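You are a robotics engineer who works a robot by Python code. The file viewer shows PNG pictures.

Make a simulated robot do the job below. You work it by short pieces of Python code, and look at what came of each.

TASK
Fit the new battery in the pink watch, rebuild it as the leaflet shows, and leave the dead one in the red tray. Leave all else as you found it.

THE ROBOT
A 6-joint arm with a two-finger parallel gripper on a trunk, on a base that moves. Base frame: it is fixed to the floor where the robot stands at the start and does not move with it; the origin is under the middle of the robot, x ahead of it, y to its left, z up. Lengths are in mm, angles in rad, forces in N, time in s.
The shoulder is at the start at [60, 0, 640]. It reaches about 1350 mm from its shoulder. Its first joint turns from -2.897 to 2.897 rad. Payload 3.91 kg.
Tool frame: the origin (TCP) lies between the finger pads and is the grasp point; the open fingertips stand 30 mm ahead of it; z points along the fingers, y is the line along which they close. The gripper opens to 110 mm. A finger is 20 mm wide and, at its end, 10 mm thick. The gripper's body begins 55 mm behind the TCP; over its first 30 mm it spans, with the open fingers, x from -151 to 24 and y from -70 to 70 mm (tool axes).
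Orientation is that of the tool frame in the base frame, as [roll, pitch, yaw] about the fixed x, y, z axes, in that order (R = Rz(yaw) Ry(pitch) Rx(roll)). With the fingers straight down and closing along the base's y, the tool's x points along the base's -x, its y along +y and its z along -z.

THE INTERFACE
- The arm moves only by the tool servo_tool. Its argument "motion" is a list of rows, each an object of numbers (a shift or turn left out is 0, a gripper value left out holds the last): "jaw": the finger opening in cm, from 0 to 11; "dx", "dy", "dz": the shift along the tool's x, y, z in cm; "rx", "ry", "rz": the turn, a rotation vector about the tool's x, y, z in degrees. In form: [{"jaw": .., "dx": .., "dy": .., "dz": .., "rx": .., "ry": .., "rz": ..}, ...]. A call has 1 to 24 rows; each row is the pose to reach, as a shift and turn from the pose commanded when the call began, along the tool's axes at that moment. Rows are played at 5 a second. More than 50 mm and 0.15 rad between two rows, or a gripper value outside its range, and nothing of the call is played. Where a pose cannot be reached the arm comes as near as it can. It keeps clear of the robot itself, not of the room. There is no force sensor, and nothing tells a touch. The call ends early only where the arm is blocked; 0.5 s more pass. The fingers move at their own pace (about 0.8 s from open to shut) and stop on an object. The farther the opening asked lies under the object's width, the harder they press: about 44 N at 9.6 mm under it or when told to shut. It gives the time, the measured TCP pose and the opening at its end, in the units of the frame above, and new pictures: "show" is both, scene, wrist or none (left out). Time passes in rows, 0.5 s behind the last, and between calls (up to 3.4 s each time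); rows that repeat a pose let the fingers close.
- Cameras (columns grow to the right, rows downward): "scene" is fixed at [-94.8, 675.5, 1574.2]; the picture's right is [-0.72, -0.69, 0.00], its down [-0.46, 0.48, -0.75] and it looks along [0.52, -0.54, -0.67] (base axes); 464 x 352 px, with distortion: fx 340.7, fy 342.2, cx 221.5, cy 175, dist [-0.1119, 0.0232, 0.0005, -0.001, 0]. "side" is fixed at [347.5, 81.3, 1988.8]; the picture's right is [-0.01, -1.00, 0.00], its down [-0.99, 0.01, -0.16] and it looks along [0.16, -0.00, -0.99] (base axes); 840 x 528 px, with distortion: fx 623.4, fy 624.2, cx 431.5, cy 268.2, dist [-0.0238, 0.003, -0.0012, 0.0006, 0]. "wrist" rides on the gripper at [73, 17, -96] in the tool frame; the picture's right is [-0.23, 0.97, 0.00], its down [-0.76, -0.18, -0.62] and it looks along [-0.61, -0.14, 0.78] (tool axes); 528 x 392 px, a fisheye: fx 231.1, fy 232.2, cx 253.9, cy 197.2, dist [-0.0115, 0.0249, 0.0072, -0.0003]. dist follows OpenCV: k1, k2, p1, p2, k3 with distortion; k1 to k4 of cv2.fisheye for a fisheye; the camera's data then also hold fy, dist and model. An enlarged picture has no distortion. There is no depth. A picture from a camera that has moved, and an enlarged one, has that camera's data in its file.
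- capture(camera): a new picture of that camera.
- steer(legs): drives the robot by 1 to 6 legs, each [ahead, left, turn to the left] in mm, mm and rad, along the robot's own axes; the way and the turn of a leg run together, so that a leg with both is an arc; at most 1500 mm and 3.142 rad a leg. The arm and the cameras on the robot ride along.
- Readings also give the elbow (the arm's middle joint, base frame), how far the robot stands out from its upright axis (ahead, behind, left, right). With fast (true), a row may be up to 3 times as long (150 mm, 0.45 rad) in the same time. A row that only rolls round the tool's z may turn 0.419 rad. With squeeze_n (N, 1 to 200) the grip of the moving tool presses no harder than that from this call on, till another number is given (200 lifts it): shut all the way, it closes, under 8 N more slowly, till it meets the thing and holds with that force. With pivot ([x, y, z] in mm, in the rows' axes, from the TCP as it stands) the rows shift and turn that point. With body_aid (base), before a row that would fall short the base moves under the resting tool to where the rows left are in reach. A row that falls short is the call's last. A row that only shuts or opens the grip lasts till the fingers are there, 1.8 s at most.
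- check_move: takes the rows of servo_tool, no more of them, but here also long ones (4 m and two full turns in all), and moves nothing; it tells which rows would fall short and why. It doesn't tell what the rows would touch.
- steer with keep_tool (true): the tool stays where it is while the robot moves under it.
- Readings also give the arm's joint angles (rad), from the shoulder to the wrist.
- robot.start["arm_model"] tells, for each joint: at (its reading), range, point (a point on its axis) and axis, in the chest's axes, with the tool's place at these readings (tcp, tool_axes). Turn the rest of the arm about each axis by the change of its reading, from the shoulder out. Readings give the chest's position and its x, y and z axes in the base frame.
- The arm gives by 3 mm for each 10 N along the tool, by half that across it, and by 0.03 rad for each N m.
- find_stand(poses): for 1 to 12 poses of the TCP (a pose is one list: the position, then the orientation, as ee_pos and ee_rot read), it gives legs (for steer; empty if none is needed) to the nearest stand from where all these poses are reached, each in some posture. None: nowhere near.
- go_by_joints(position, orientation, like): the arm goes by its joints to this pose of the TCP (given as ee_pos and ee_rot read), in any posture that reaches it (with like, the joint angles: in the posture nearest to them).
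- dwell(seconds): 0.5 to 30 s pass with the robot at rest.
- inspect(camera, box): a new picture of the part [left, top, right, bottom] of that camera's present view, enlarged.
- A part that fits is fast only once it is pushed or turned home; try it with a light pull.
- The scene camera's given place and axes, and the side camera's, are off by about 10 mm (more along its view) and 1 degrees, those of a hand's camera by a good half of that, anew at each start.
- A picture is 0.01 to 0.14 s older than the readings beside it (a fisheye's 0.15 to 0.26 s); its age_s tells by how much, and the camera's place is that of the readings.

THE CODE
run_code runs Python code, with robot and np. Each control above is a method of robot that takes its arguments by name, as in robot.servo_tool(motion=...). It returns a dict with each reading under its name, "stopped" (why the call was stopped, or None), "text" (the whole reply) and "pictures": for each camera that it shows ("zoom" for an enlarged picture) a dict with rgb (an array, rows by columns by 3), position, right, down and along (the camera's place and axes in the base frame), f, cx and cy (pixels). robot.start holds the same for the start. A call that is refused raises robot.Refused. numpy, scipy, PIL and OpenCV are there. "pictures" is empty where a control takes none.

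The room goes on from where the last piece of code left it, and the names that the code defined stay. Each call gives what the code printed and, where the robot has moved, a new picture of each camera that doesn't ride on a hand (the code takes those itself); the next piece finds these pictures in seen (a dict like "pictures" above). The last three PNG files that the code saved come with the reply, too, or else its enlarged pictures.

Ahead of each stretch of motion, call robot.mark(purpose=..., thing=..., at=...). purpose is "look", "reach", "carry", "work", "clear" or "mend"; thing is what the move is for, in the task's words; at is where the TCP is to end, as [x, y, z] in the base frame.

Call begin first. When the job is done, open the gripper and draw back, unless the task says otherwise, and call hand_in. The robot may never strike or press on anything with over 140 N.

Request:
begin()

```text
The code runs in /workdir/runs/start0.
time: 0.0
ee_pos: [395.8, -509.2, 1004.6]
ee_rot: [3.141, -0.001, 3.14]
grip_width: 109.9
joint angles: [0.99, 0.021, 0.0, 1.669, 0.0, 1.45, -0.99]
elbow: [91.5, -48.8, 1231.9]
robot x, y, heading: [-0.1, -0.7, 0.006]
stands out: [548.0, 305.0, 305.0, 580.0]
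chest position: [61.8, 0.1, 639.8]
chest axes: [[1.0, 0.0, -0.0022], [0.0, 1.0, 0.0018], [0.0022, -0.0018, 1.0]]
at 0 s; pictures: scene, side
```

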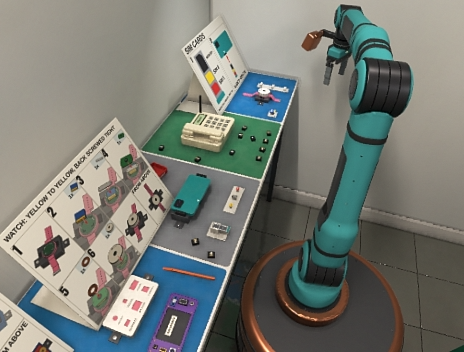

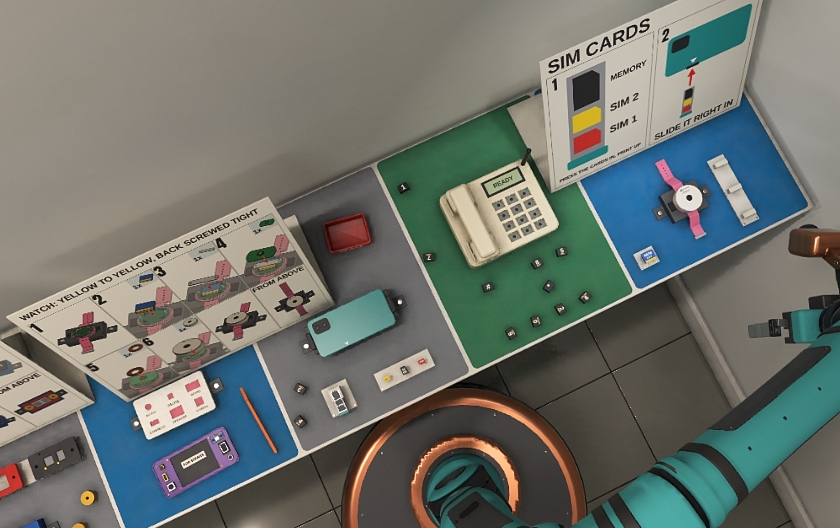

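```python
from PIL import Image
import json
def save(r,name,key=None,scale=1):
    p=r['pictures']; k=key or list(p)[0]
    im=Image.fromarray(p[k]['rgb'])
    if scale!=1: im=im.resize((int(im.width*scale),int(im.height*scale)),Image.LANCZOS)
    im.save(name); return p[k]
print({k:v for k,v in robot.start.items() if k!='pictures'})
a=save(robot.inspect(camera='side',box=[0,190,340,410]),'a.png')
b=save(robot.inspect(camera='side',box=[620,140,780,280]),'b.png')
c=save(robot.inspect(camera='scene',box=[0,110,180,335]),'c.png')
print(a['rgb'].shape,b['rgb'].shape,c['rgb'].shape, {k:v for k,v in b.items() if k!='rgb'})
```

```text
{'stopped': None, 'text': 'time: 0.0\nee_pos: [395.8, -509.2, 1004.6]\nee_rot: [3.141, -0.001, 3.14]\ngrip_width: 109.9\njoint angles: [0.99, 0.021, 0.0, 1.669, 0.0, 1.45, -0.99]\nelbow: [91.5, -48.8, 1231.9]\nrobot x, y, heading: [-0.1, -0.7, 0.006]\nstands out: [548.0, 305.0, 305.0, 580.0]\nchest position: [61.8, 0.1, 639.8]\nchest axes: [[1.0, 0.0, -0.0022], [0.0, 1.0, 0.0018], [0.0022, -0.0018, 1.0]]', 'time': 0.0, 'ee_pos': [395.8, -509.2, 1004.6], 'ee_rot': [3.141, -0.001, 3.14], 'grip_width': 109.9, 'joint angles': [0.99, 0.021, 0.0, 1.669, 0.0, 1.45, -0.99], 'elbow': [91.5, -48.8, 1231.9], 'robot x, y, heading': [-0.1, -0.7, 0.006], 'stands out': [548.0, 305.0, 305.0, 580.0], 'chest position': [61.8, 0.1, 639.8], 'chest axes': [[1.0, 0.0, -0.0022], [0.0, 1.0, 0.0018], [0.0022, -0.0018, 1.0]], 'arm_model': {'at': [0.99013, 0.02025, 0.0, 1.66888, 0.00052, 1.45089, -0.98995], 'range': [[-2.86234, 2.86234], [-1.46608, 2.05949], [0.0, 0.0], [0.03491, 2.56563], [-2.86234, 2.86234], [-2.00713, 2.00713], [-3.00197, 3.00197]], 'point': [[-1.1, 0.9, -149.3], [-1.4, 1.2, 0.7], [0.2, -1.5, 178.5], [29.3, -46.5, 592.5], [127.6, -196.4, 618.3], [330.4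, -505.4, 575.3], [330.7, -505.5, 505.3]], 'axis': [[0.0022, -0.0018, -1.0], [0.8361, 0.5486, 0.0008], [0.0, 0.0, 0.0], [0.8361, 0.5486, 0.0008], [0.545, -0.8304, -0.1155], [0.8361, 0.5486, 0.0013], [0.0034, -0.0027, -1.0]], 'slides': [False, False, False, False, False, False, False], 'tcp': [331.1, -505.9, 370.3], 'tool_axes': [[-1.0, 0.0003, -0.0034], [0.0003, 1.0, -0.0027], [0.0034, -0.0027, -1.0]]}}
(526, 840, 3) (526, 840, 3) (354, 464, 3) {'position': array([ 347.5,   81.3, 1988.8]), 'right': array([-0.0109, -0.9999,  0.    ]), 'down': array([-0.9877,  0.0108, -0.1563]), 'along': array([ 0.1563, -0.0017, -0.9877]), 'f': 2329.3, 'cx': -588.2, 'cy': 480.7, 'age_s': 0.097}
at 0 s; pictures: a.png, b.png, c.png
```

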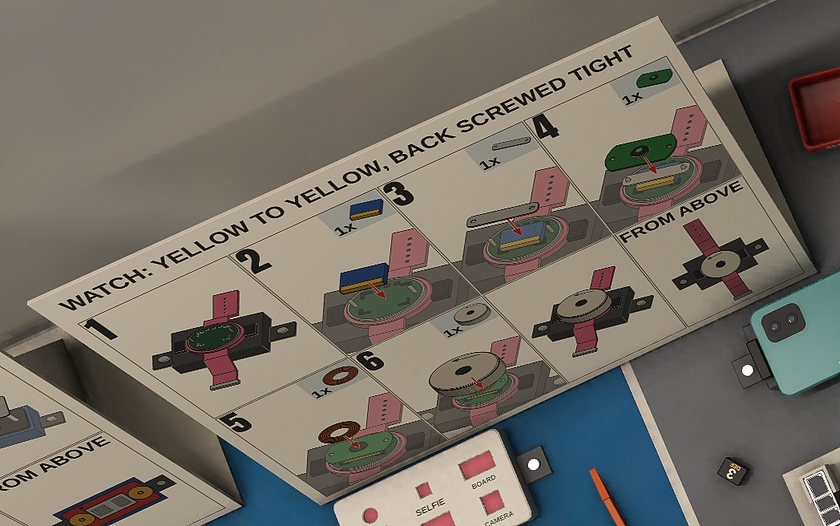

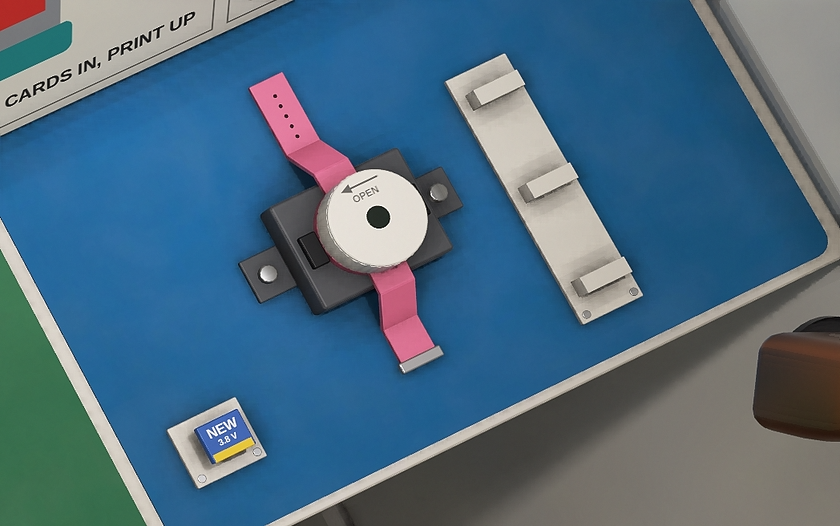

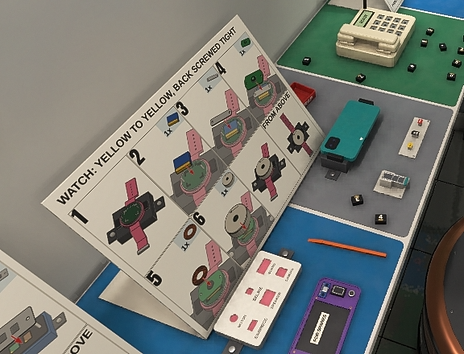

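```python
a=save(robot.inspect(camera='side',box=[90,250,190,350]),'a.png')
b=save(robot.inspect(camera='side',box=[180,210,310,310]),'b.png')
c=save(robot.inspect(camera='side',box=[100,305,230,405]),'c.png')
```

```text
at 0 s; pictures: a.png, b.png, c.png
```

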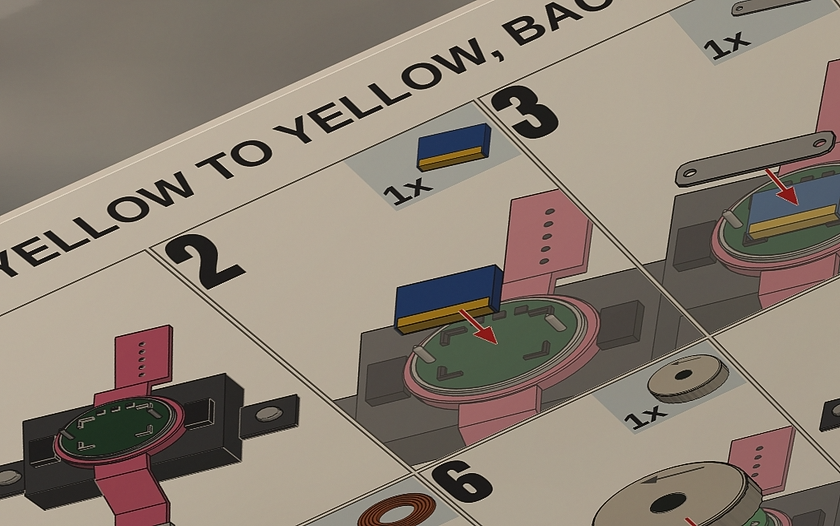

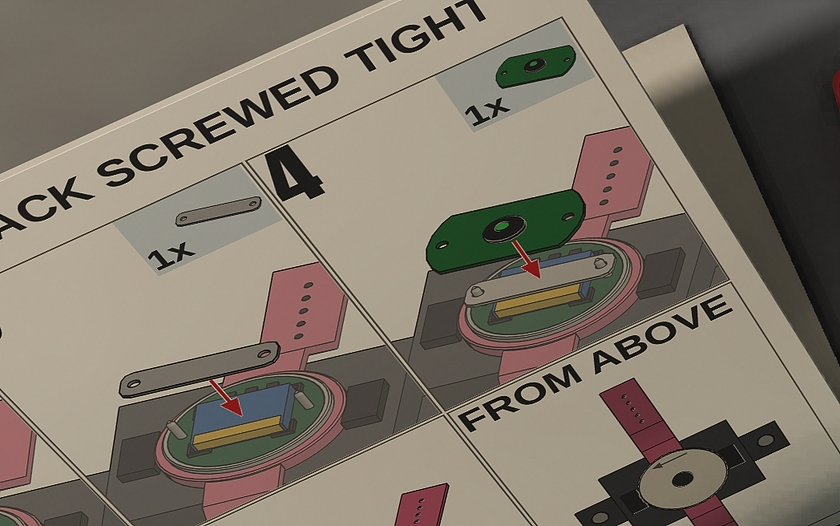

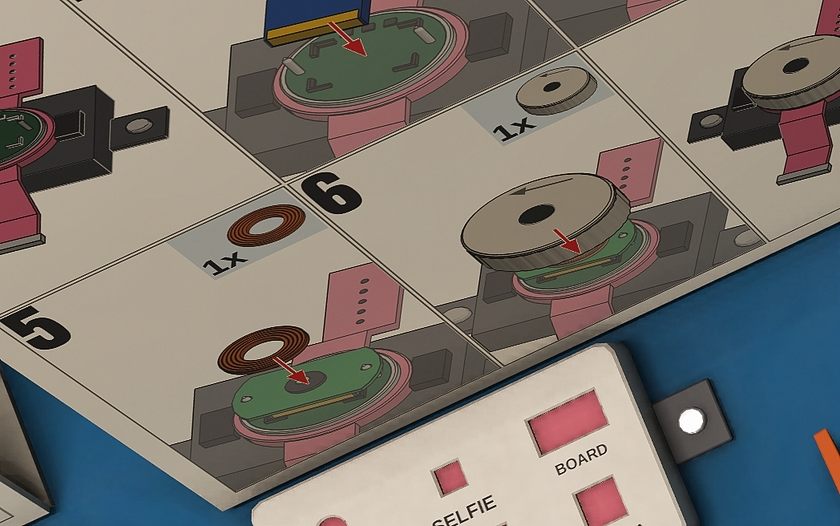

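```python
a=save(robot.inspect(camera='side',box=[640,160,780,248]),'a.png')
b=save(robot.inspect(camera='scene',box=[228,68,305,126]),'b.png',scale=2)
c=save(robot.inspect(camera='side',box=[610,215,750,303]),'c.png')
for p in (a,b,c): print({k:v for k,v in p.items() if k!='rgb'},p['rgb'].shape)
w=robot.capture(camera='wrist')['pictures']['wrist']
print({k:v for k,v in w.items() if k!='rgb'})
print({k:v for k,v in seen['side'].items() if k!='rgb'}) if 'side' in seen else print(seen.keys())
```

```text
{'position': array([ 347.5,   81.3, 1988.8]), 'right': array([-0.0109, -0.9999,  0.    ]), 'down': array([-0.9877,  0.0108, -0.1563]), 'along': array([ 0.1563, -0.0017, -0.9877]), 'f': 3692.4, 'cx': -1237.3, 'cy': 643.6, 'age_s': 0.097} (526, 840, 3)
{'position': array([ -94.8,  675.5, 1574.2]), 'right': array([-0.722 , -0.6919,  0.    ]), 'down': array([-0.4608,  0.4808, -0.746 ]), 'along': array([ 0.5162, -0.5386, -0.666 ]), 'f': 2010.4, 'cx': -38.4, 'cy': 641.7, 'age_s': 0.077} (354, 464, 3)
{'position': array([ 347.5,   81.3, 1988.8]), 'right': array([-0.0109, -0.9999,  0.    ]), 'down': array([-0.9877,  0.0108, -0.1563]), 'along': array([ 0.1563, -0.0017, -0.9877]), 'f': 3703.5, 'cx': -1062.1, 'cy': 316.4, 'age_s': 0.097} (526, 840, 3)
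{'position': array([ 321.6, -493.5, 1101.6]), 'right': array([2.288e-01, 9.735e-01, 5.000e-04]), 'down': array([ 0.761 , -0.1792,  0.6234]), 'along': array([ 0.607 , -0.1422, -0.7819]), 'f': 231.1, 'cx': 253.9, 'cy': 197.2, 'fy': 232.2, 'dist': array([-0.0115,  0.0249,  0.0072, -0.0003]), 'model': 'fisheye', 'age_s': 0.23}
{'position': array([ 347.5,   81.3, 1988.8]), 'right': array([-0.0109, -0.9999,  0.    ]), 'down': array([-0.9877,  0.0108, -0.1563]), 'along': array([ 0.1563, -0.0017, -0.9877]), 'f': 623.4, 'cx': 431.5, 'cy': 268.2, 'fy': 624.2, 'dist': array([-0.0238,  0.003 , -0.0012,  0.0006,  0.    ]), 'model': 'radial', 'age_s': 0.097}
at 0 s; pictures: a.png, b.png, c.png
```

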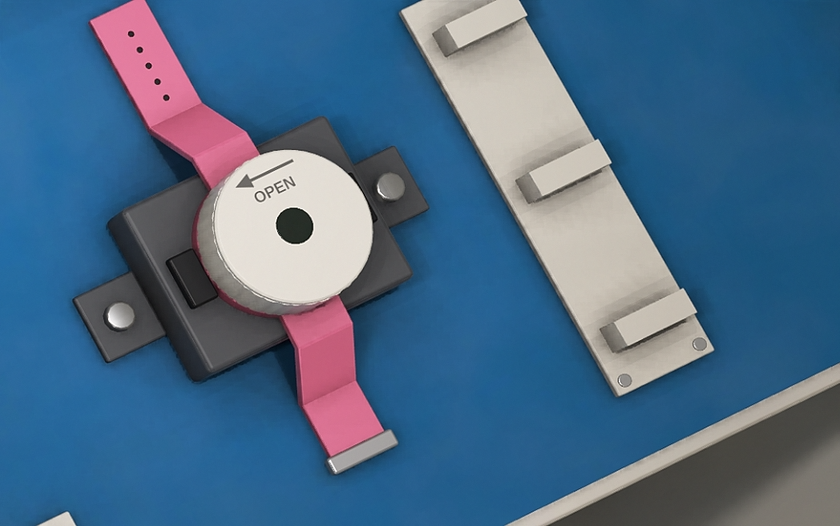

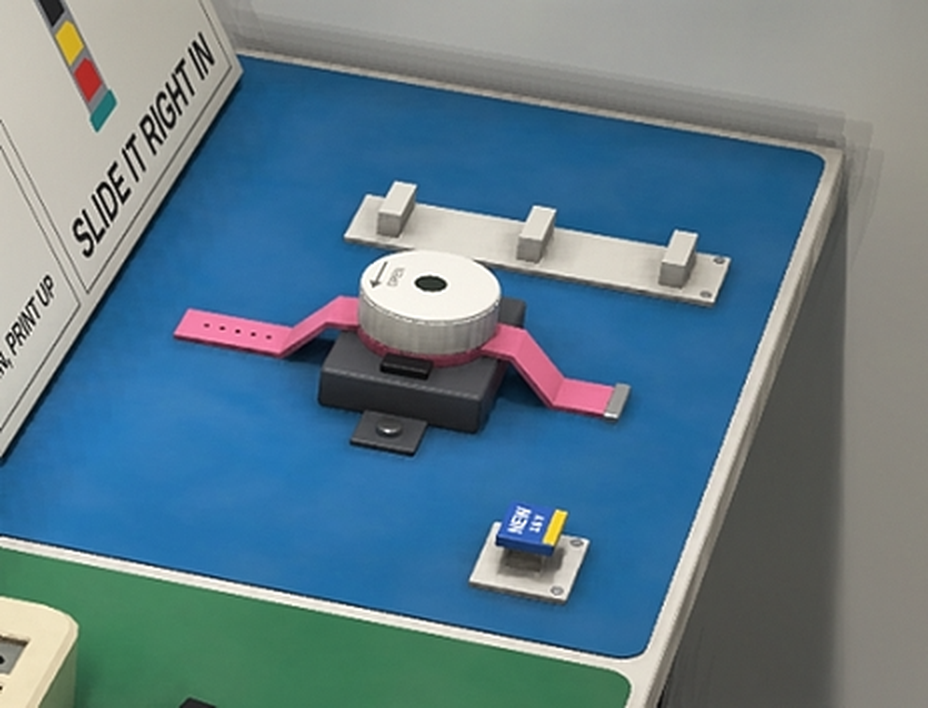

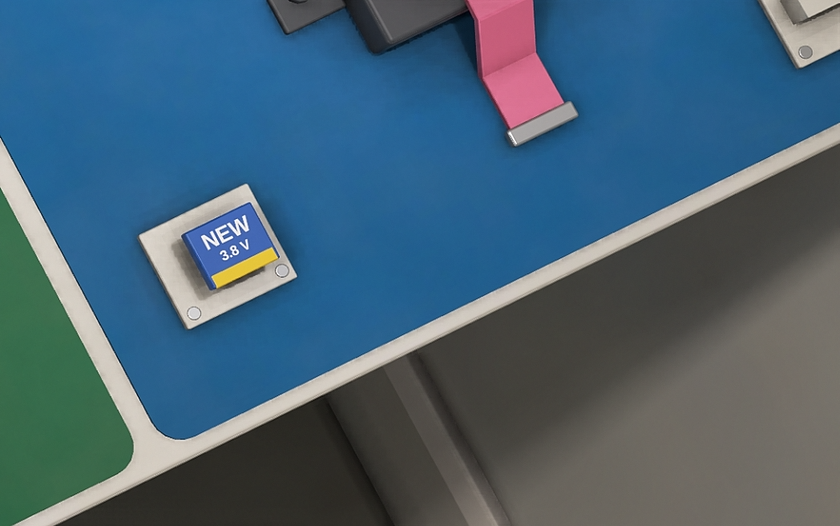

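```python
import cv2
from scipy.spatial.transform import Rotation as Rot
np.set_printoptions(precision=2,suppress=True,linewidth=150)
def camR(p): return np.stack([p['right'],p['down'],p['along']],1)
def ray(p,u,v):
    m=p.get('model')
    if m is None:
        d=np.array([(u-p['cx'])/p['f'],(v-p['cy'])/p['f'],1])
    else:
        K=np.array([[p['f'],0,p['cx']],[0,p['fy'],p['cy']],[0,0,1.]])
        pt=np.array([[[u,v]]],float)
        q=(cv2.fisheye.undistortPoints(pt,K,np.array(p['dist'])) if m=='fisheye' else cv2.undistortPoints(pt,K,np.array(p['dist'])))[0,0]
        d=np.array([q[0],q[1],1])
    d=camR(p)@d; return np.array(p['position'],float),d/np.linalg.norm(d)
def proj(p,X):
    c=np.linalg.solve(camR(p),np.array(X,float)-p['position']); m=p.get('model')
    if m is None: return np.array([p['cx']+p['f']*c[0]/c[2],p['cy']+p['f']*c[1]/c[2]])
    K=np.array([[p['f'],0,p['cx']],[0,p['fy'],p['cy']],[0,0,1.]])
    f=cv2.fisheye.projectPoints if m=='fisheye' else cv2.projectPoints
    return f(c.reshape(1,1,3),np.zeros(3),np.zeros(3),K,np.array(p['dist']))[0].ravel()
def tri(rs):
    A=np.zeros((3,3));b=np.zeros(3)
    for o,d in rs:
        M=np.eye(3)-np.outer(d,d);A+=M;b+=M@o
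    X=np.linalg.solve(A,b)
    return X,[round(float(np.linalg.norm(np.cross(X-o,d))),1) for o,d in rs]
def onz(p,u,v,z):
    o,d=ray(p,u,v); return o+d*(z-o[2])/d[2]
sA,sB,sC=a,b,c
pairs={'cap':((294,225),(431,283),sA),'boltL':((119,316),(389,428),sA),'scr1':((625,380),(706,294),sA),'scr2':((699,344),(719,260),sA),
'batscr1':((194,313),(556,590),sC),'batscr2':((282,271),(577,542),sC),'bat':((231,245),(532,525),sC),'hole1':((131,34),(207,325),sA),
'blk1':((485,21),(398,194),sA),'blk2':((569,169),(538,219),sA),'blk3':((654,318),(680,245),sA)}
for k,(p1,p2,P) in pairs.items():
    print(k,*tri([ray(P,*p1),ray(sB,p2[0]/2,p2[1]/2)]))
Image.fromarray(w['rgb']).resize((1056,784),Image.LANCZOS).save('a.png')
```

```text
cap [ 653.48 -379.73  899.76] [12.6, 12.6]
boltL [ 633.69 -336.29  868.35] [12.9, 12.9]
scr1 [ 611.47 -491.98  868.6 ] [12.8, 12.8]
scr2 [ 622.53 -515.57  869.33] [12.9, 12.9]
batscr1 [ 532.68 -298.87  864.04] [13.0, 13.0]
batscr2 [ 545.22 -326.62  864.79] [12.9, 12.9]
bat [ 551.12 -307.2   877.2 ] [12.6, 12.6]
hole1 [ 724.6  -345.57  869.8 ] [13.2, 13.2]
blk1 [ 723.03 -450.84  883.46] [13.0, 13.0]
blk2 [ 675.49 -473.57  882.11] [12.9, 12.9]
blk3 [ 628.23 -496.62  880.29] [12.8, 12.8]
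at 0 s; pictures: a.png
```

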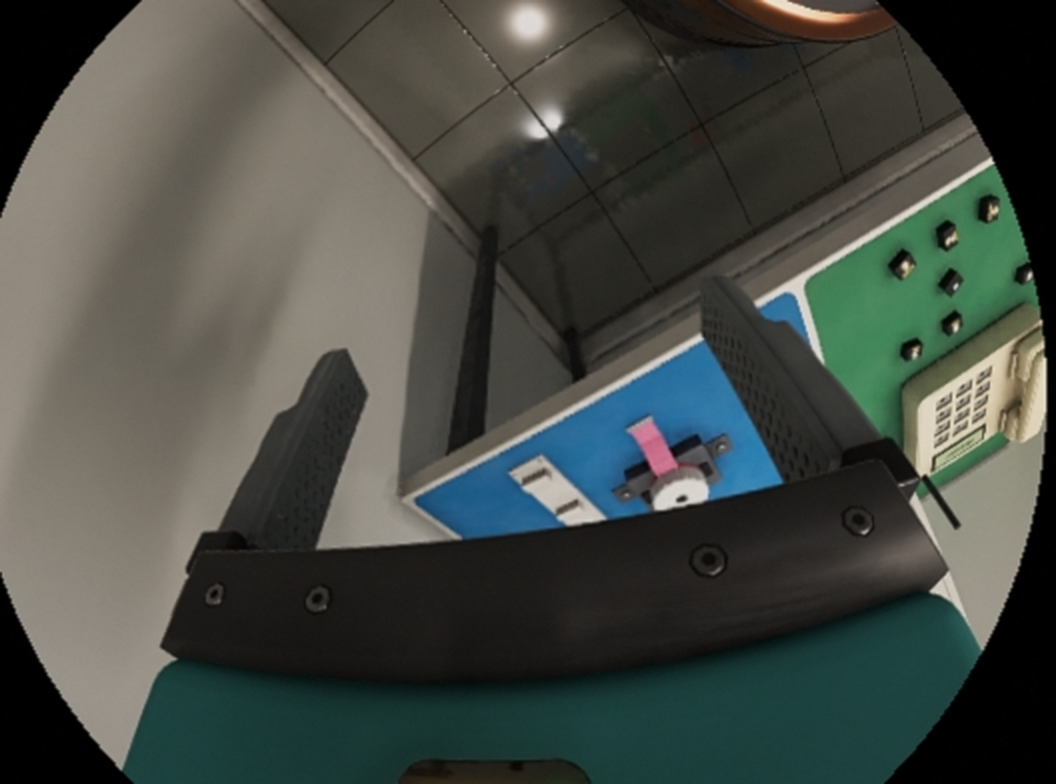

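```python
g1=save(robot.inspect(camera='side',box=[700,210,840,370]),'a.png')
g2=save(robot.inspect(camera='scene',box=[290,0,400,100]),'b.png',scale=2)
g3=save(robot.inspect(camera='wrist',box=[240,170,400,280]),'c.png',scale=2)
for p in (g1,g2,g3): print({k:v for k,v in p.items() if k!='rgb'},p['rgb'].shape)
```

```text
{'position': array([ 347.5,   81.3, 1988.8]), 'right': array([-0.01, -1.  ,  0.  ]), 'down': array([-0.99,  0.01, -0.16]), 'along': array([ 0.16, -0.  , -0.99]), 'f': 2032.0, 'cx': -601.1, 'cy': 189.9, 'age_s': 0.097} (526, 840, 3)
{'position': array([ -94.8,  675.5, 1574.2]), 'right': array([-0.72, -0.69,  0.  ]), 'down': array([-0.46,  0.48, -0.75]), 'along': array([ 0.52, -0.54, -0.67]), 'f': 1095.3, 'cx': -185.5, 'cy': 597.0, 'age_s': 0.077} (354, 464, 3)
{'position': array([ 321.6, -493.5, 1101.6]), 'right': array([0.23, 0.97, 0.  ]), 'down': array([ 0.76, -0.18,  0.62]), 'along': array([ 0.61, -0.14, -0.78]), 'f': 633.1, 'cx': 39.6, 'cy': 169.4, 'age_s': 0.23} (528, 528, 3)
at 0 s; pictures: a.png, b.png, c.png
```

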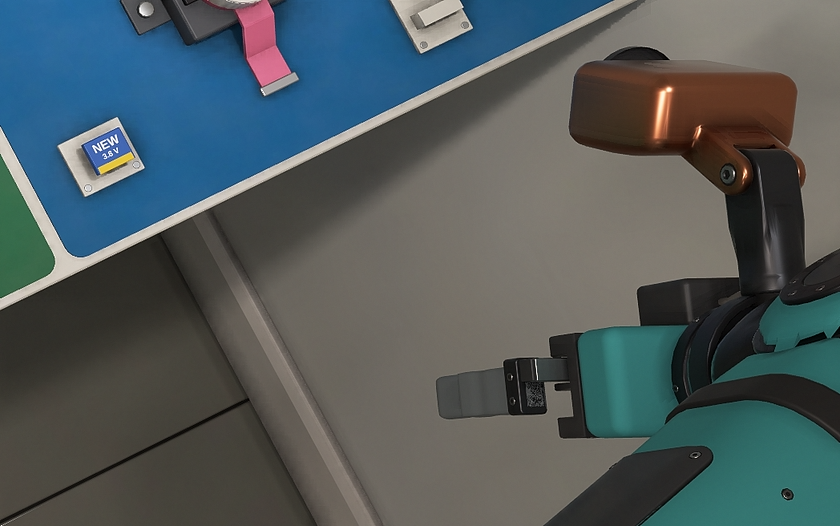

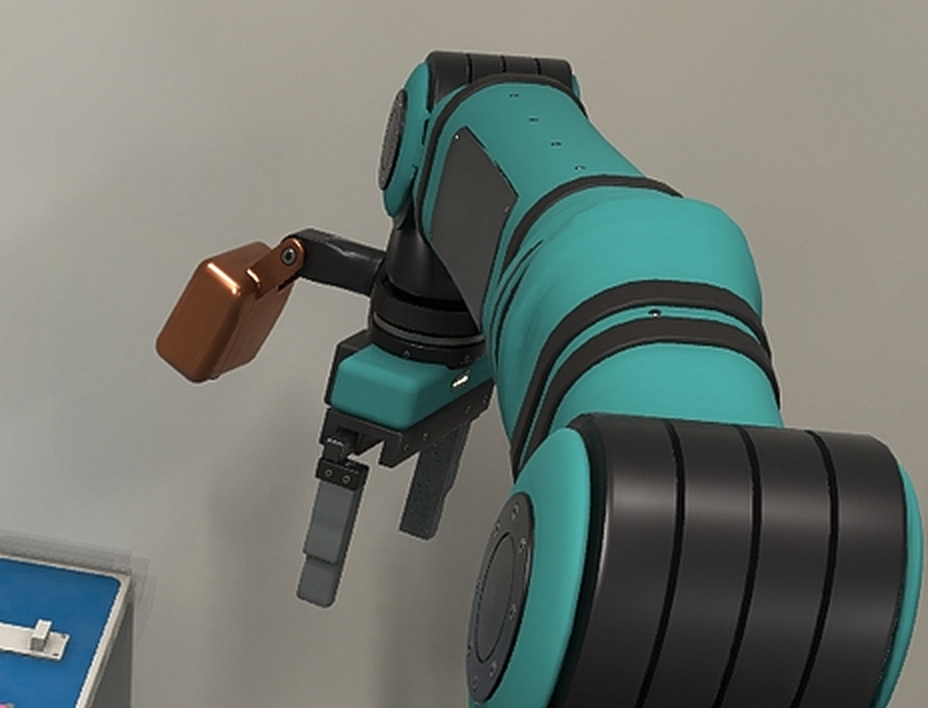

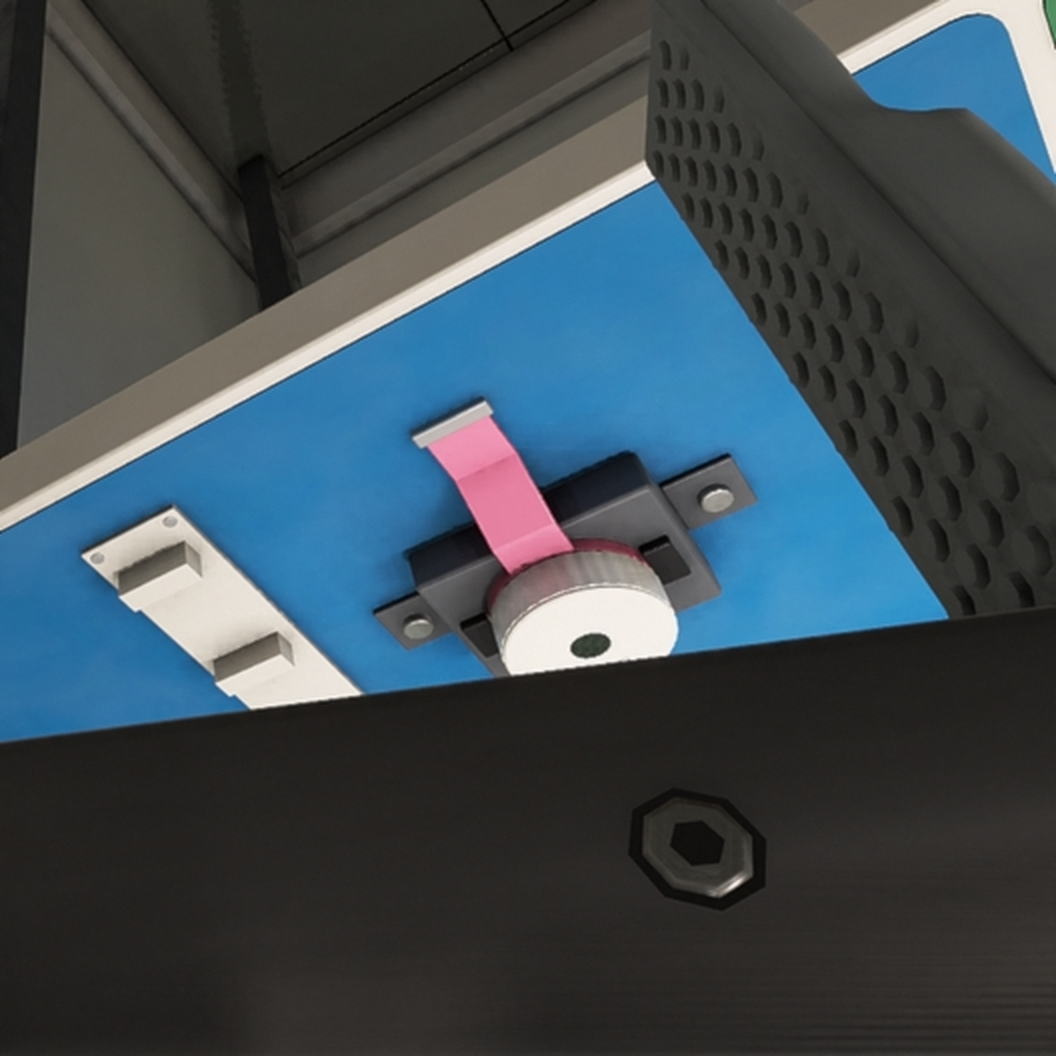

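```python
f1=save(robot.inspect(camera='wrist',box=[130,150,218,238]),'a.png',scale=2)
f2=save(robot.inspect(camera='wrist',box=[320,115,408,203]),'b.png',scale=2)
l1=save(robot.inspect(camera='side',box=[500,0,840,300]),'c.png')
for p in (f1,f2,l1): print({k:v for k,v in p.items() if k!='rgb'},p['rgb'].shape)
S0=robot.start
def pose(r): return np.array(r['ee_pos'],float),Rot.from_euler('xyz',r['ee_rot']).as_matrix()
P0,R0=pose(S0)
for nm,p,sc in (('f1',f1,2),('f2',f2,2),('g1',g1,1),('g2',g2,2)):
    for t in ([10,55,30],[-10,55,30],[10,65,30],[-10,65,30],[10,-55,30],[-10,-55,30],[10,-65,30],[-10,-65,30]):
        print(nm,t,proj(p,P0+R0@t)*sc)
```

```text
{'position': array([ 321.6, -493.5, 1101.6]), 'right': array([0.23, 0.97, 0.  ]), 'down': array([ 0.76, -0.18,  0.62]), 'along': array([ 0.61, -0.14, -0.78]), 'f': 1178.9, 'cx': 712.4, 'cy': 282.7, 'age_s': 0.23} (528, 528, 3)
{'position': array([ 321.6, -493.5, 1101.6]), 'right': array([0.23, 0.97, 0.  ]), 'down': array([ 0.76, -0.18,  0.62]), 'along': array([ 0.61, -0.14, -0.78]), 'f': 989.9, 'cx': -291.8, 'cy': 466.7, 'age_s': 0.23} (528, 528, 3)
{'position': array([ 347.5,   81.3, 1988.8]), 'right': array([-0.01, -1.  ,  0.  ]), 'down': array([-0.99,  0.01, -0.16]), 'along': array([ 0.16, -0.  , -0.99]), 'f': 1081.7, 'cx': 72.8, 'cy': 469.5, 'age_s': 0.097} (526, 840, 3)
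f1 [10, 55, 30] [2365.26  -97.39]
f1 [-10, 55, 30] [2360.28  205.97]
f1 [10, 65, 30] [2550.36 -136.45]
f1 [-10, 65, 30] [2529.63  173.21]
f1 [10, -55, 30] [562.85 283.04]
f1 [-10, -55, 30] [694.97 528.07]
f1 [10, -65, 30] [417.61 313.69]
f1 [-10, -65, 30] [559.49 554.28]
f2 [10, 55, 30] [206.09 376.87]
f2 [-10, 55, 30] [201.91 631.59]
f2 [10, 65, 30] [361.51 344.07]
f2 [-10, 65, 30] [344.11 604.09]
f2 [10, -55, 30] [-1307.37   696.31]
f2 [-10, -55, 30] [-1196.42   902.06]
f2 [10, -65, 30] [-1429.32   722.05]
f2 [-10, -65, 30] [-1310.18   924.06]
g1 [10, 55, 30] [476.83 421.32]
g1 [-10, 55, 30] [473.11 380.94]
g1 [10, 65, 30] [456.71 421.51]
g1 [-10, 65, 30] [453.04 381.12]
g1 [10, -55, 30] [698.16 419.25]
g1 [-10, -55, 30] [693.74 378.89]
g1 [10, -65, 30] [718.27 419.07]
g1 [-10, -65, 30] [713.79 378.7 ]
g2 [10, 55, 30] [387.21 640.34]
g2 [-10, 55, 30] [356.06 628.92]
g2 [10, 65, 30] [378.33 646.36]
g2 [-10, 65, 30] [347.12 634.84]
g2 [10, -55, 30] [480.08 577.37]
g2 [-10, -55, 30] [449.6  566.95]
g2 [10, -65, 30] [488.11 571.92]
g2 [-10, -65, 30] [457.7  561.59]
at 0 s; pictures: a.png, b.png, c.png
```

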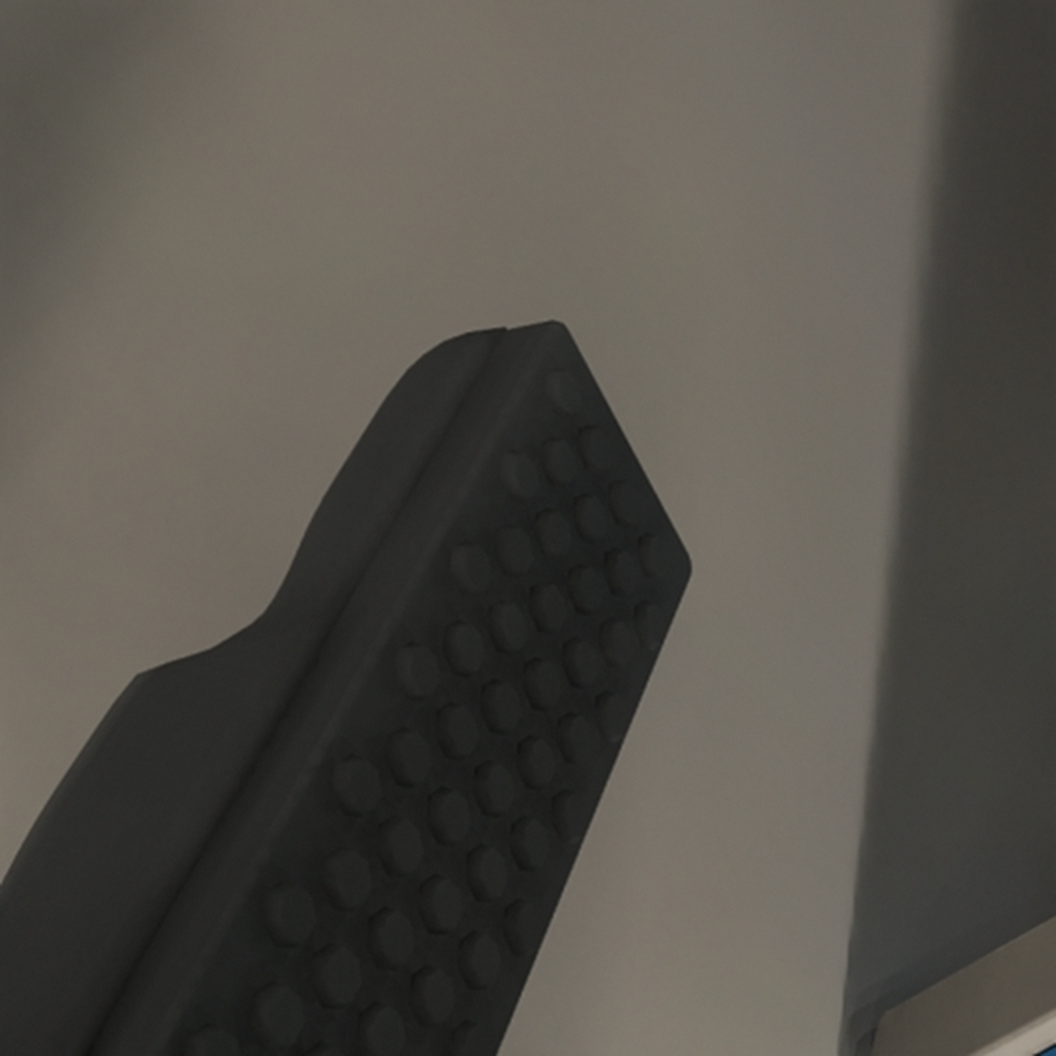

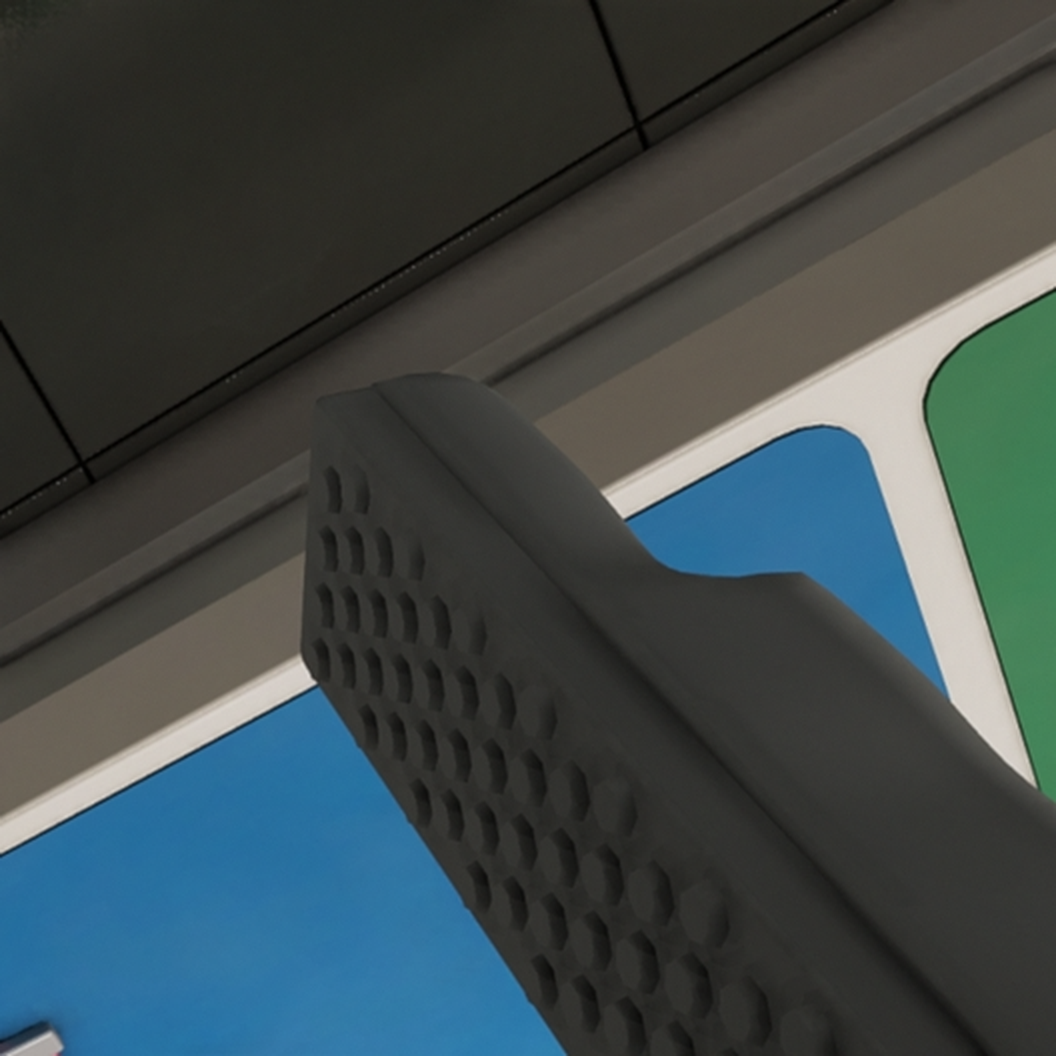

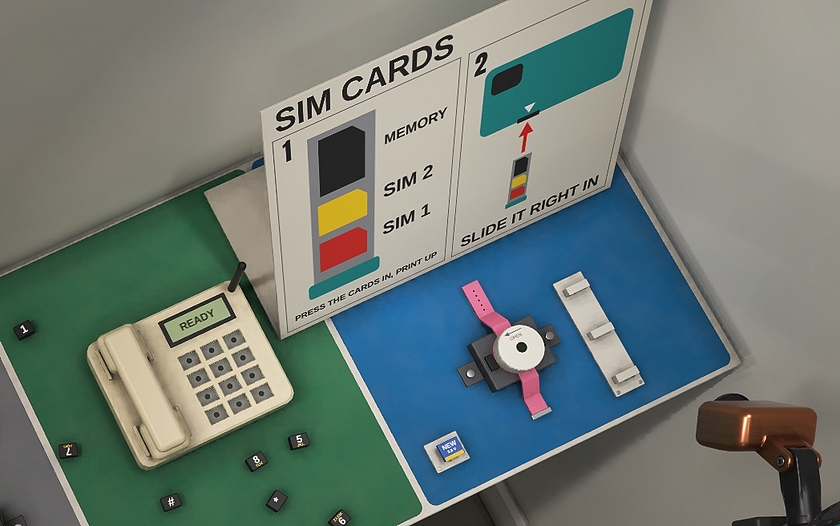

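```python
from scipy.optimize import least_squares
OBS=[]   # (camkind,pic,u,v,name or ('tool',P,R,t) ,sigma_px)
def strip(p): return {k:v for k,v in p.items() if k!='rgb'}
def add(kind,p,sc,d,sig=1.0):
    for n,(u,v) in d.items(): OBS.append((kind,strip(p),(u+.5)/sc-.5,(v+.5)/sc-.5,n,sig))
FIX={}
def addtool(kind,p,sc,P,R,lst,sig=1.5):
    for t,(u,v) in lst:
        n='T%d'%len(FIX); FIX[n]=P+R@np.array(t,float); add(kind,p,sc,{n:(u,v)},sig)
CAL={k:np.zeros(6) for k in('side','scene','wrist')}
def cor(p,kind,cal=None):
    c=(cal or CAL)[kind]; R=camR(p); q=dict(p)
    U,_,Vt=np.linalg.svd(R); R=U@Vt
    q['position']=p['position']+R@c[:3]; R2=R@Rot.from_rotvec(np.radians(c[3:])).as_matrix()
    q['right'],q['down'],q['along']=R2.T; return q
PT={}
def BA(verbose=True,extra=None):
    names=sorted({o[4] for o in OBS if o[4] not in FIX})
    names=[n for n in names if sum(o[4]==n for o in OBS)>1]
    x0=[CAL[k] for k in('side','scene','wrist')]
    for n in names: x0.append(tri([ray(cor(o[1],o[0]),o[2],o[3]) for o in OBS if o[4]==n])[0])
    x0=np.concatenate(x0); ob=[o for o in OBS if o[4] in FIX or o[4] in names]
    pri=np.array([10,10,15,1,1,1]*2+[6,6,9,.6,.6,.6])
    def un(x): return dict(side=x[:6],scene=x[6:12],wrist=x[12:18]),{n:x[18+3*i:21+3*i] for i,n in enumerate(names)}
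    def res(x):
        cal,pt=un(x); r=[x[:18]/pri]; cache={}
        for k,p,u,v,n,s in ob:
            X=FIX[n] if n in FIX else pt[n]
            key=(k,tuple(p['position']),p['f'],p['cx'])
            if key not in cache: cache[key]=cor(p,k,cal)
            r.append((proj(cache[key],X)-[u,v])/s)
        if extra: r.append(extra(pt))
        return np.concatenate(r)
    s=least_squares(res,x0,loss='soft_l1',f_scale=2)
    cal,pt=un(s.x); CAL.update(cal); PT.update(pt)
    if verbose:
        for k in cal: print(k,cal[k])
        cov=np.linalg.inv(s.jac.T@s.jac); sd=np.sqrt(np.diag(cov))
        for i,n in enumerate(names): print(n,pt[n],'+-',sd[18+3*i:21+3*i])
        r=s.fun[18:18+2*len(ob)].reshape(-1,2)
        print('rms',np.sqrt((r**2).mean()),[(o[0],o[4],e.round(1).tolist()) for o,e in zip(ob,r) if np.abs(e).max()>2])
add('side',sA,1,dict(cap=(294,225),boltL=(119,316),boltR=(389,187),scr1=(625,380),scr2=(699,344),hole1=(131,34),hole5=(166,98),blk1=(485,21),blk2=(569,169),blk3=(654,318),buckle=(363,452)))
add('side',sC,1,dict(bs1=(194,313),bs2=(282,271),bat=(231,245)))
add('scene',sB,2,dict(cap=(431,283),boltL=(389,428),scr1=(706,294),scr2=(719,260),hole1=(207,325),hole5=(269,337),blk1=(398,194),blk2=(538,219),blk3=(680,245),buckle=(618,400),bs1=(556,590),bs2=(577,542),bat=(532,525)))
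add('wrist',g3,2,dict(cap=(590,645),boltL=(716,497),boltR=(418,627),scr1=(171,520),scr2=(97,557),buckle=(453,422)))
addtool('wrist',f1,2,P0,R0,[([10,-55,30],(561,317)),([-10,-55,30],(694,568))],3)
addtool('wrist',f2,2,P0,R0,[([10,55,30],(316,398)),([-10,55,30],(301,657))],3)
addtool('side',g1,1,P0,R0,[([0,63,30],(437,397))],3)
addtool('scene',g2,2,P0,R0,[([0,63,30],(314,603)),([0,-55,30],(416,536))],2)
BA()
```

```text
side [ 9.87  0.71 -1.95  0.29  0.01  0.65]
scene [ 3.16  2.43 -1.79 -0.95  1.18 -0.12]
wrist [-2.67 -3.72  9.   -0.23 -0.1  -0.35]
bat [ 548.83 -340.85  835.86] +- [2.01 1.91 3.  ]
blk1 [ 728.   -496.16  835.61] +- [3.63 2.38 4.18]
blk2 [ 677.69 -518.57  835.36] +- [3.21 2.26 3.86]
blk3 [ 627.79 -541.25  834.61] +- [2.85 2.22 3.59]
boltL [ 634.92 -373.45  824.07] +- [2.64 1.96 3.35]
boltR [ 675.88 -464.57  825.18] +- [3.08 2.02 3.69]
bs1 [ 529.47 -331.97  822.63] +- [1.96 1.96 3.03]
bs2 [ 542.36 -361.12  822.8 ] +- [2.01 1.88 3.05]
buckle [ 588.34 -448.99  822.71] +- [2.34 1.71 3.06]
cap [ 655.44 -419.25  855.72] +- [2.74 1.82 3.19]
hole1 [ 730.44 -385.72  822.63] +- [3.48 2.32 4.2 ]
hole5 [ 708.43 -395.48  822.42] +- [3.29 2.23 4.03]
scr1 [ 610.12 -535.68  823.17] +- [2.71 2.02 3.42]
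scr2 [ 621.66 -561.16  822.91] +- [2.89 2.19 3.58]
rms 0.2860417310765001 []
at 0 s; pictures: none, as the robot has not moved
```

```python
l2=save(robot.inspect(camera='scene',box=[140,5,320,185]),'a.png',scale=2)
t1=save(robot.inspect(camera='side',box=[280,180,420,290]),'b.png')
t2=save(robot.inspect(camera='scene',box=[125,140,202,198]),'c.png',scale=2)
```

```text
at 0 s; pictures: a.png, b.png, c.png
```

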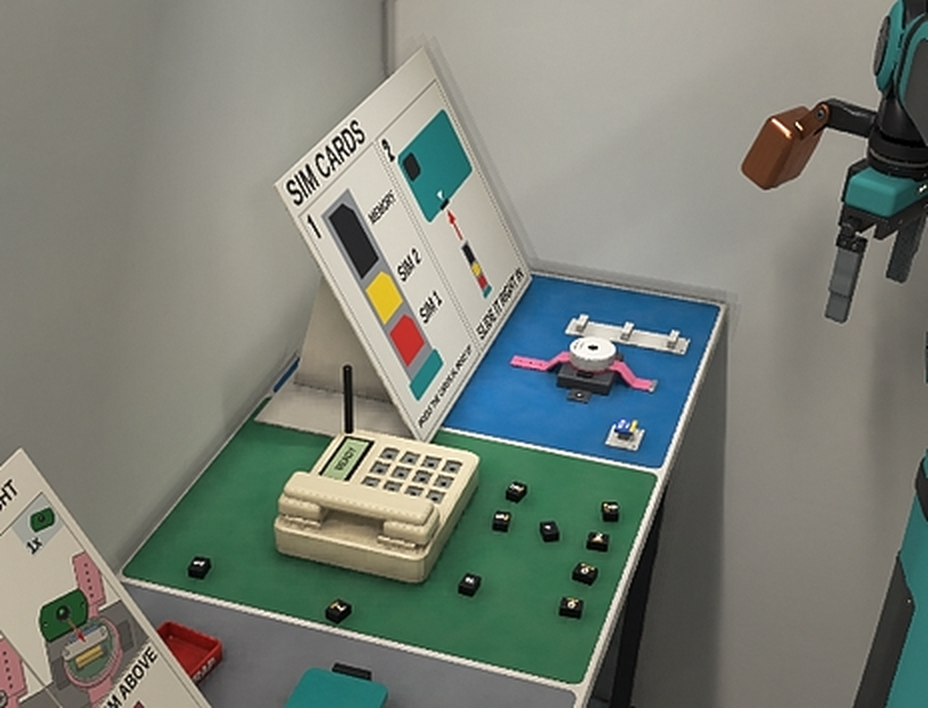

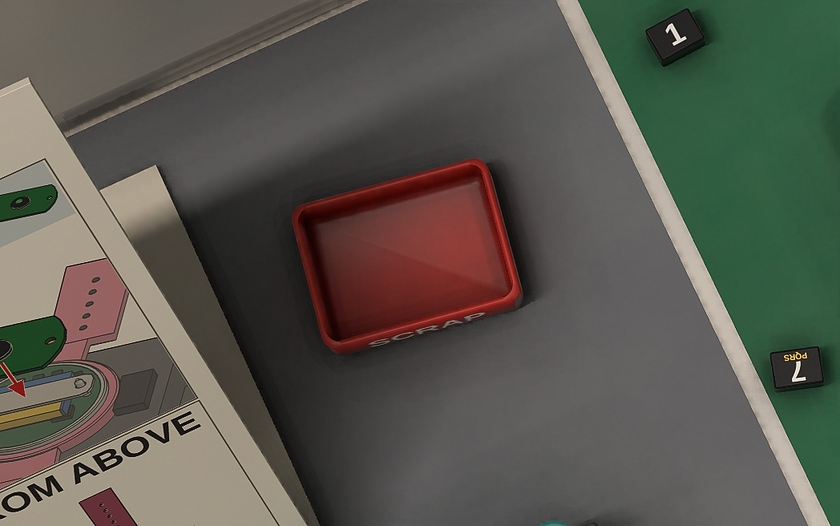

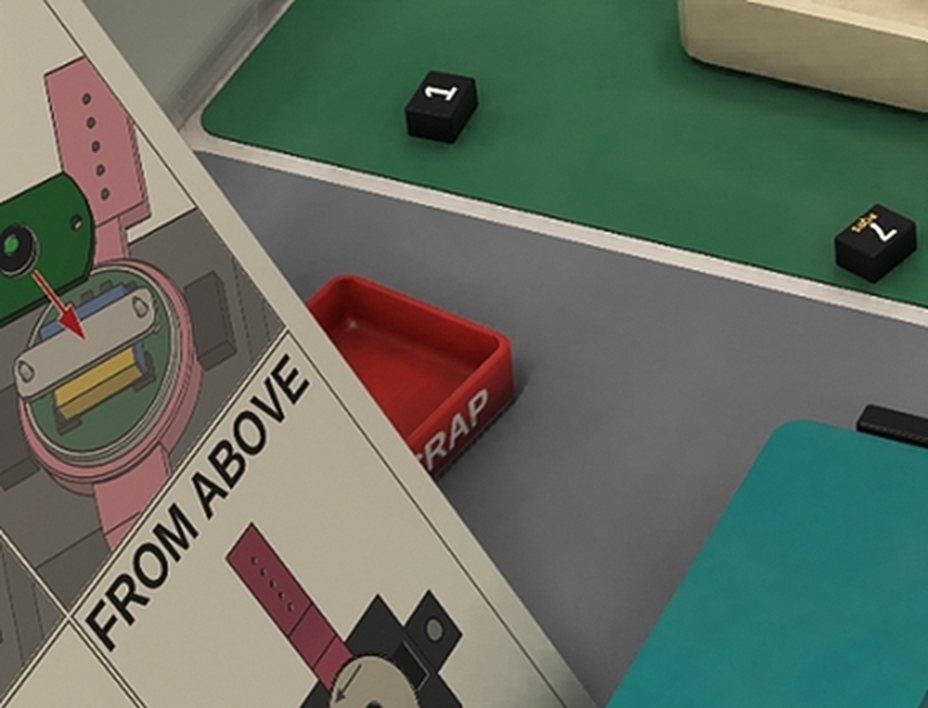

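```python
add('side',l1,1,dict(simBL=(281,339),simBR=(611,187),simTL=(260,110),ant=(243,264),key8=(257,459),key5=(298,440)),1.0)
add('scene',l2,2,dict(simBL=(425,443),simBR=(533,283),simTL=(275,183),ant=(348,367),key8=(502,517),key5=(517,487)),1.0)
add('side',t1,1,dict(key1=(675,35),key7=(797,367),trayFR=(482,163),trayNR=(517,297),wTR=(29,78)),1.5)
add('scene',t2,2,dict(key1=(441,92),key7=(876,229),trayFR=(344,278),trayNR=(508,339)),1.5)
add('scene',l2,2,dict(wTR=(21,449)),1.0)
BA()
d=PT['boltL']-PT['boltR']; print('holder dir',np.degrees(np.arctan2(d[1],d[0]))-90)
d=PT['hole1']-PT['buckle']; print('strap dir',np.degrees(np.arctan2(d[1],d[0])))
d=PT['blk1']-PT['blk3']; print('rest dir',np.degrees(np.arctan2(d[1],d[0])))
TH=np.radians(24.2); E=np.array([[np.cos(TH),np.sin(TH),0],[-np.sin(TH),np.cos(TH),0],[0,0,1]])
O=PT['cap']*[1,1,0]
for n in PT: print(n,E@(PT[n]-O))
zt=820
print('table corner',E@(onz(cor(l1,'side'),742,366,zt)-O),E@(onz(cor(l1,'side'),621,154,zt)-O))
for uv in [(294,211),(482,163),(517,297),(331,345)]: print('tray',onz(cor(t1,'side'),*uv,PT['trayFR'][2]))
```

```text
side [10.24  1.97 -1.32  0.34  0.    0.62]
scene [ 2.24  1.98 -3.42 -1.    1.21 -0.15]
wrist [-2.6  -3.66  9.02 -0.2  -0.13 -0.36]
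ant [ 730.22 -110.51  926.4 ] +- [3.61 3.63 4.61]
bat [ 548.86 -340.96  835.55] +- [2.01 1.91 2.91]
blk1 [ 728.13 -496.25  835.25] +- [3.54 2.3  3.92]
blk2 [ 677.79 -518.63  835.06] +- [3.16 2.21 3.67]
blk3 [ 627.87 -541.28  834.37] +- [2.82 2.18 3.46]
boltL [ 634.97 -373.52  823.79] +- [2.62 1.95 3.21]
boltR [ 675.97 -464.64  824.87] +- [3.04 1.99 3.54]
bs1 [ 529.51 -332.11  822.28] +- [1.95 1.95 2.94]
bs2 [ 542.41 -361.24  822.47] +- [2.01 1.87 2.96]
buckle [ 588.4  -449.05  822.44] +- [2.32 1.7  2.93]
cap [ 655.48 -419.3   855.46] +- [2.72 1.81 3.06]
hole1 [ 730.57 -385.84  822.18] +- [3.39 2.27 3.87]
hole5 [ 708.55 -395.6   821.99] +- [3.21 2.18 3.75]
key1 [694.78 119.82 829.85] +- [3.93 5.21 4.71]
key5 [ 562.39 -177.07  832.5 ] +- [2.64 3.08 4.36]
key7 [557.88  73.54 828.98] +- [3.26 4.59 4.13]
key8 [ 543.01 -132.02  829.03] +- [2.68 3.3  4.37]
scr1 [ 610.23 -535.76  822.87] +- [2.67 1.98 3.27]
scr2 [ 621.78 -561.25  822.6 ] +- [2.84 2.14 3.42]
simBL [ 674.41 -163.01  839.83] +- [3.3  3.36 4.74]
simBR [ 852.34 -554.94  817.92] +- [5.41 4.04 6.41]
simTL [ 816.15 -105.29 1086.07] +- [4.26 3.79 4.64]
trayFR [641.74 197.14 836.74] +- [4.01 5.68 4.79]
trayNR [586.74 183.5  839.14] +- [3.78 5.46 4.59]
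wTR [ 608.92  312.46 1083.41] +- [4.4  6.18 5.29]
rms 0.2568690470381678 []
holder dir 24.224048707047885
strap dir 23.969930394706047
rest dir 24.189105818244286
bat [-65.13 115.16 835.55]
blk1 [ 34.73 -99.97 835.25]
blk2 [-20.36 -99.74 835.06]
blk3 [-75.18 -99.94 834.37]
boltL [  0.06  50.16 823.79]
boltR [  0.1  -49.76 824.87]
bs1 [-79.15 131.17 822.28]
bs2 [-79.33  99.3  822.47]
buckle [-73.37   0.36 822.44]
cap [  0.     0.   855.46]
hole1 [ 82.21  -0.27 822.18]
hole5 [ 58.12  -0.13 821.99]
scr1 [-89.01 -87.68 822.87]
scr2 [ -88.92 -115.66  822.6 ]
ant [194.75 251.02 926.4 ]
key1 [256.85 475.63 829.85]
key5 [ 14.39 259.1  832.5 ]
key7 [113.01 489.53 828.98]
key8 [ 15.18 308.14 829.03]
simBL [122.33 226.   839.83]
simBR [ 123.96 -204.41  817.92]
simTL [ 275.28  220.55 1086.07]
trayFR [240.17 567.89 836.74]
trayNR [184.41 578.   839.14]
wTR [ 257.51  686.54 1083.41]
table corner [-122.07 -228.54  820.  ] [ 153.58 -233.59  820.  ]
tray [623.82 271.84 836.74]
tray [641.76 197.15 836.74]
tray [587.04 183.54 836.74]
tray [569.35 256.92 836.74]
at 0 s; pictures: none, as the robot has not moved
```

```python
def Ryaw(y): return Rot.from_euler('xyz',[np.pi,0,np.radians(y)]).as_matrix()
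def T(a,b,z): return O+E.T@np.array([a,b,z],float)
def toT(X): return E@(np.array(X)-O)
CMD=dict(p=P0.copy(),R=R0.copy(),yaw=180.0,jaw=110.0)
LOG=[]
def rows_for(poses):
    out=[]
    for p,R,j in poses:
        d=CMD['R'].T@(p-CMD['p'])/10; rv=np.degrees(Rot.from_matrix(CMD['R'].T@R).as_rotvec())
        out.append(dict(jaw=float(j/10),dx=float(d[0]),dy=float(d[1]),dz=float(d[2]),rx=float(rv[0]),ry=float(rv[1]),rz=float(rv[2])))
    return out
TILT=np.eye(3)
def play(seq,**kw):
    # seq: list of (p,yaw,jaw); split so that one call has <=24 rows and <175 deg
    global last
    i=0
    while i<len(seq):
        ch=[]
        while i<len(seq) and len(ch)<24 and abs(seq[i][1]-CMD['yaw'])<176: ch.append(seq[i]); i+=1
        ps=[(np.array(p,float),TILT@Ryaw(y),j) for p,y,j in ch]
        r=robot.servo_tool(motion=rows_for(ps),**kw); last=r
        CMD.update(p=ps[-1][0],R=ps[-1][1],yaw=ch[-1][1],jaw=ch[-1][2]); LOG.append((dict(CMD),{k:v for k,v in r.items() if k!='pictures'}))
        if r['stopped']: print('STOPPED',r['stopped'],r['text']); break
    rep(r); return r
def rep(r):
    P,R=pose(r); e=np.degrees(Rot.from_matrix(R@CMD['R'].T).as_rotvec())
    print('t',r['time'],'tcp',P,'T',toT(P),'err',E@(P-CMD['p']),'roterr',e,'yaw',round(CMD['yaw'],1),'w',r['grip_width'],'q7',round(np.degrees(r['joint angles'][6]),1))
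def line(p,yaw=None,jaw=None,step=40,astep=8.2,frm=None,n=None):
    p0,y0,j0=frm or (CMD['p'],CMD['yaw'],CMD['jaw']); p=np.array(p,float)
    yaw=y0 if yaw is None else yaw; jaw=j0 if jaw is None else jaw
    n=n or max(1,int(np.ceil(max(np.linalg.norm(p-p0)/step,abs(yaw-y0)/astep))))
    return [(p0+(p-p0)*k/n,y0+(yaw-y0)*k/n,j0+(jaw-j0)*k/n) for k in range(1,n+1)]
robot.mark(purpose='reach',thing='watch back',at=T(0,0,875).tolist())
seq=line(T(-90,5,965),yaw=92,jaw=90)
print(robot.check_move(motion=rows_for([(p,Ryaw(y),j) for p,y,j in seq]))['text'])
r=play(seq)
w1=save(robot.capture(camera='wrist'),'a.png',scale=2)
```

```text
every row is in reach
t 3.8 tcp [ 570.3 -450.   967.1] T [-90.27   6.91 967.1 ] err [-0.27  1.91  2.1 ] roterr [ 0.17 -0.09 -0.16] yaw 92.0 w 89.9 q7 46.4
at 4 s; pictures: scene, side, a.png
```

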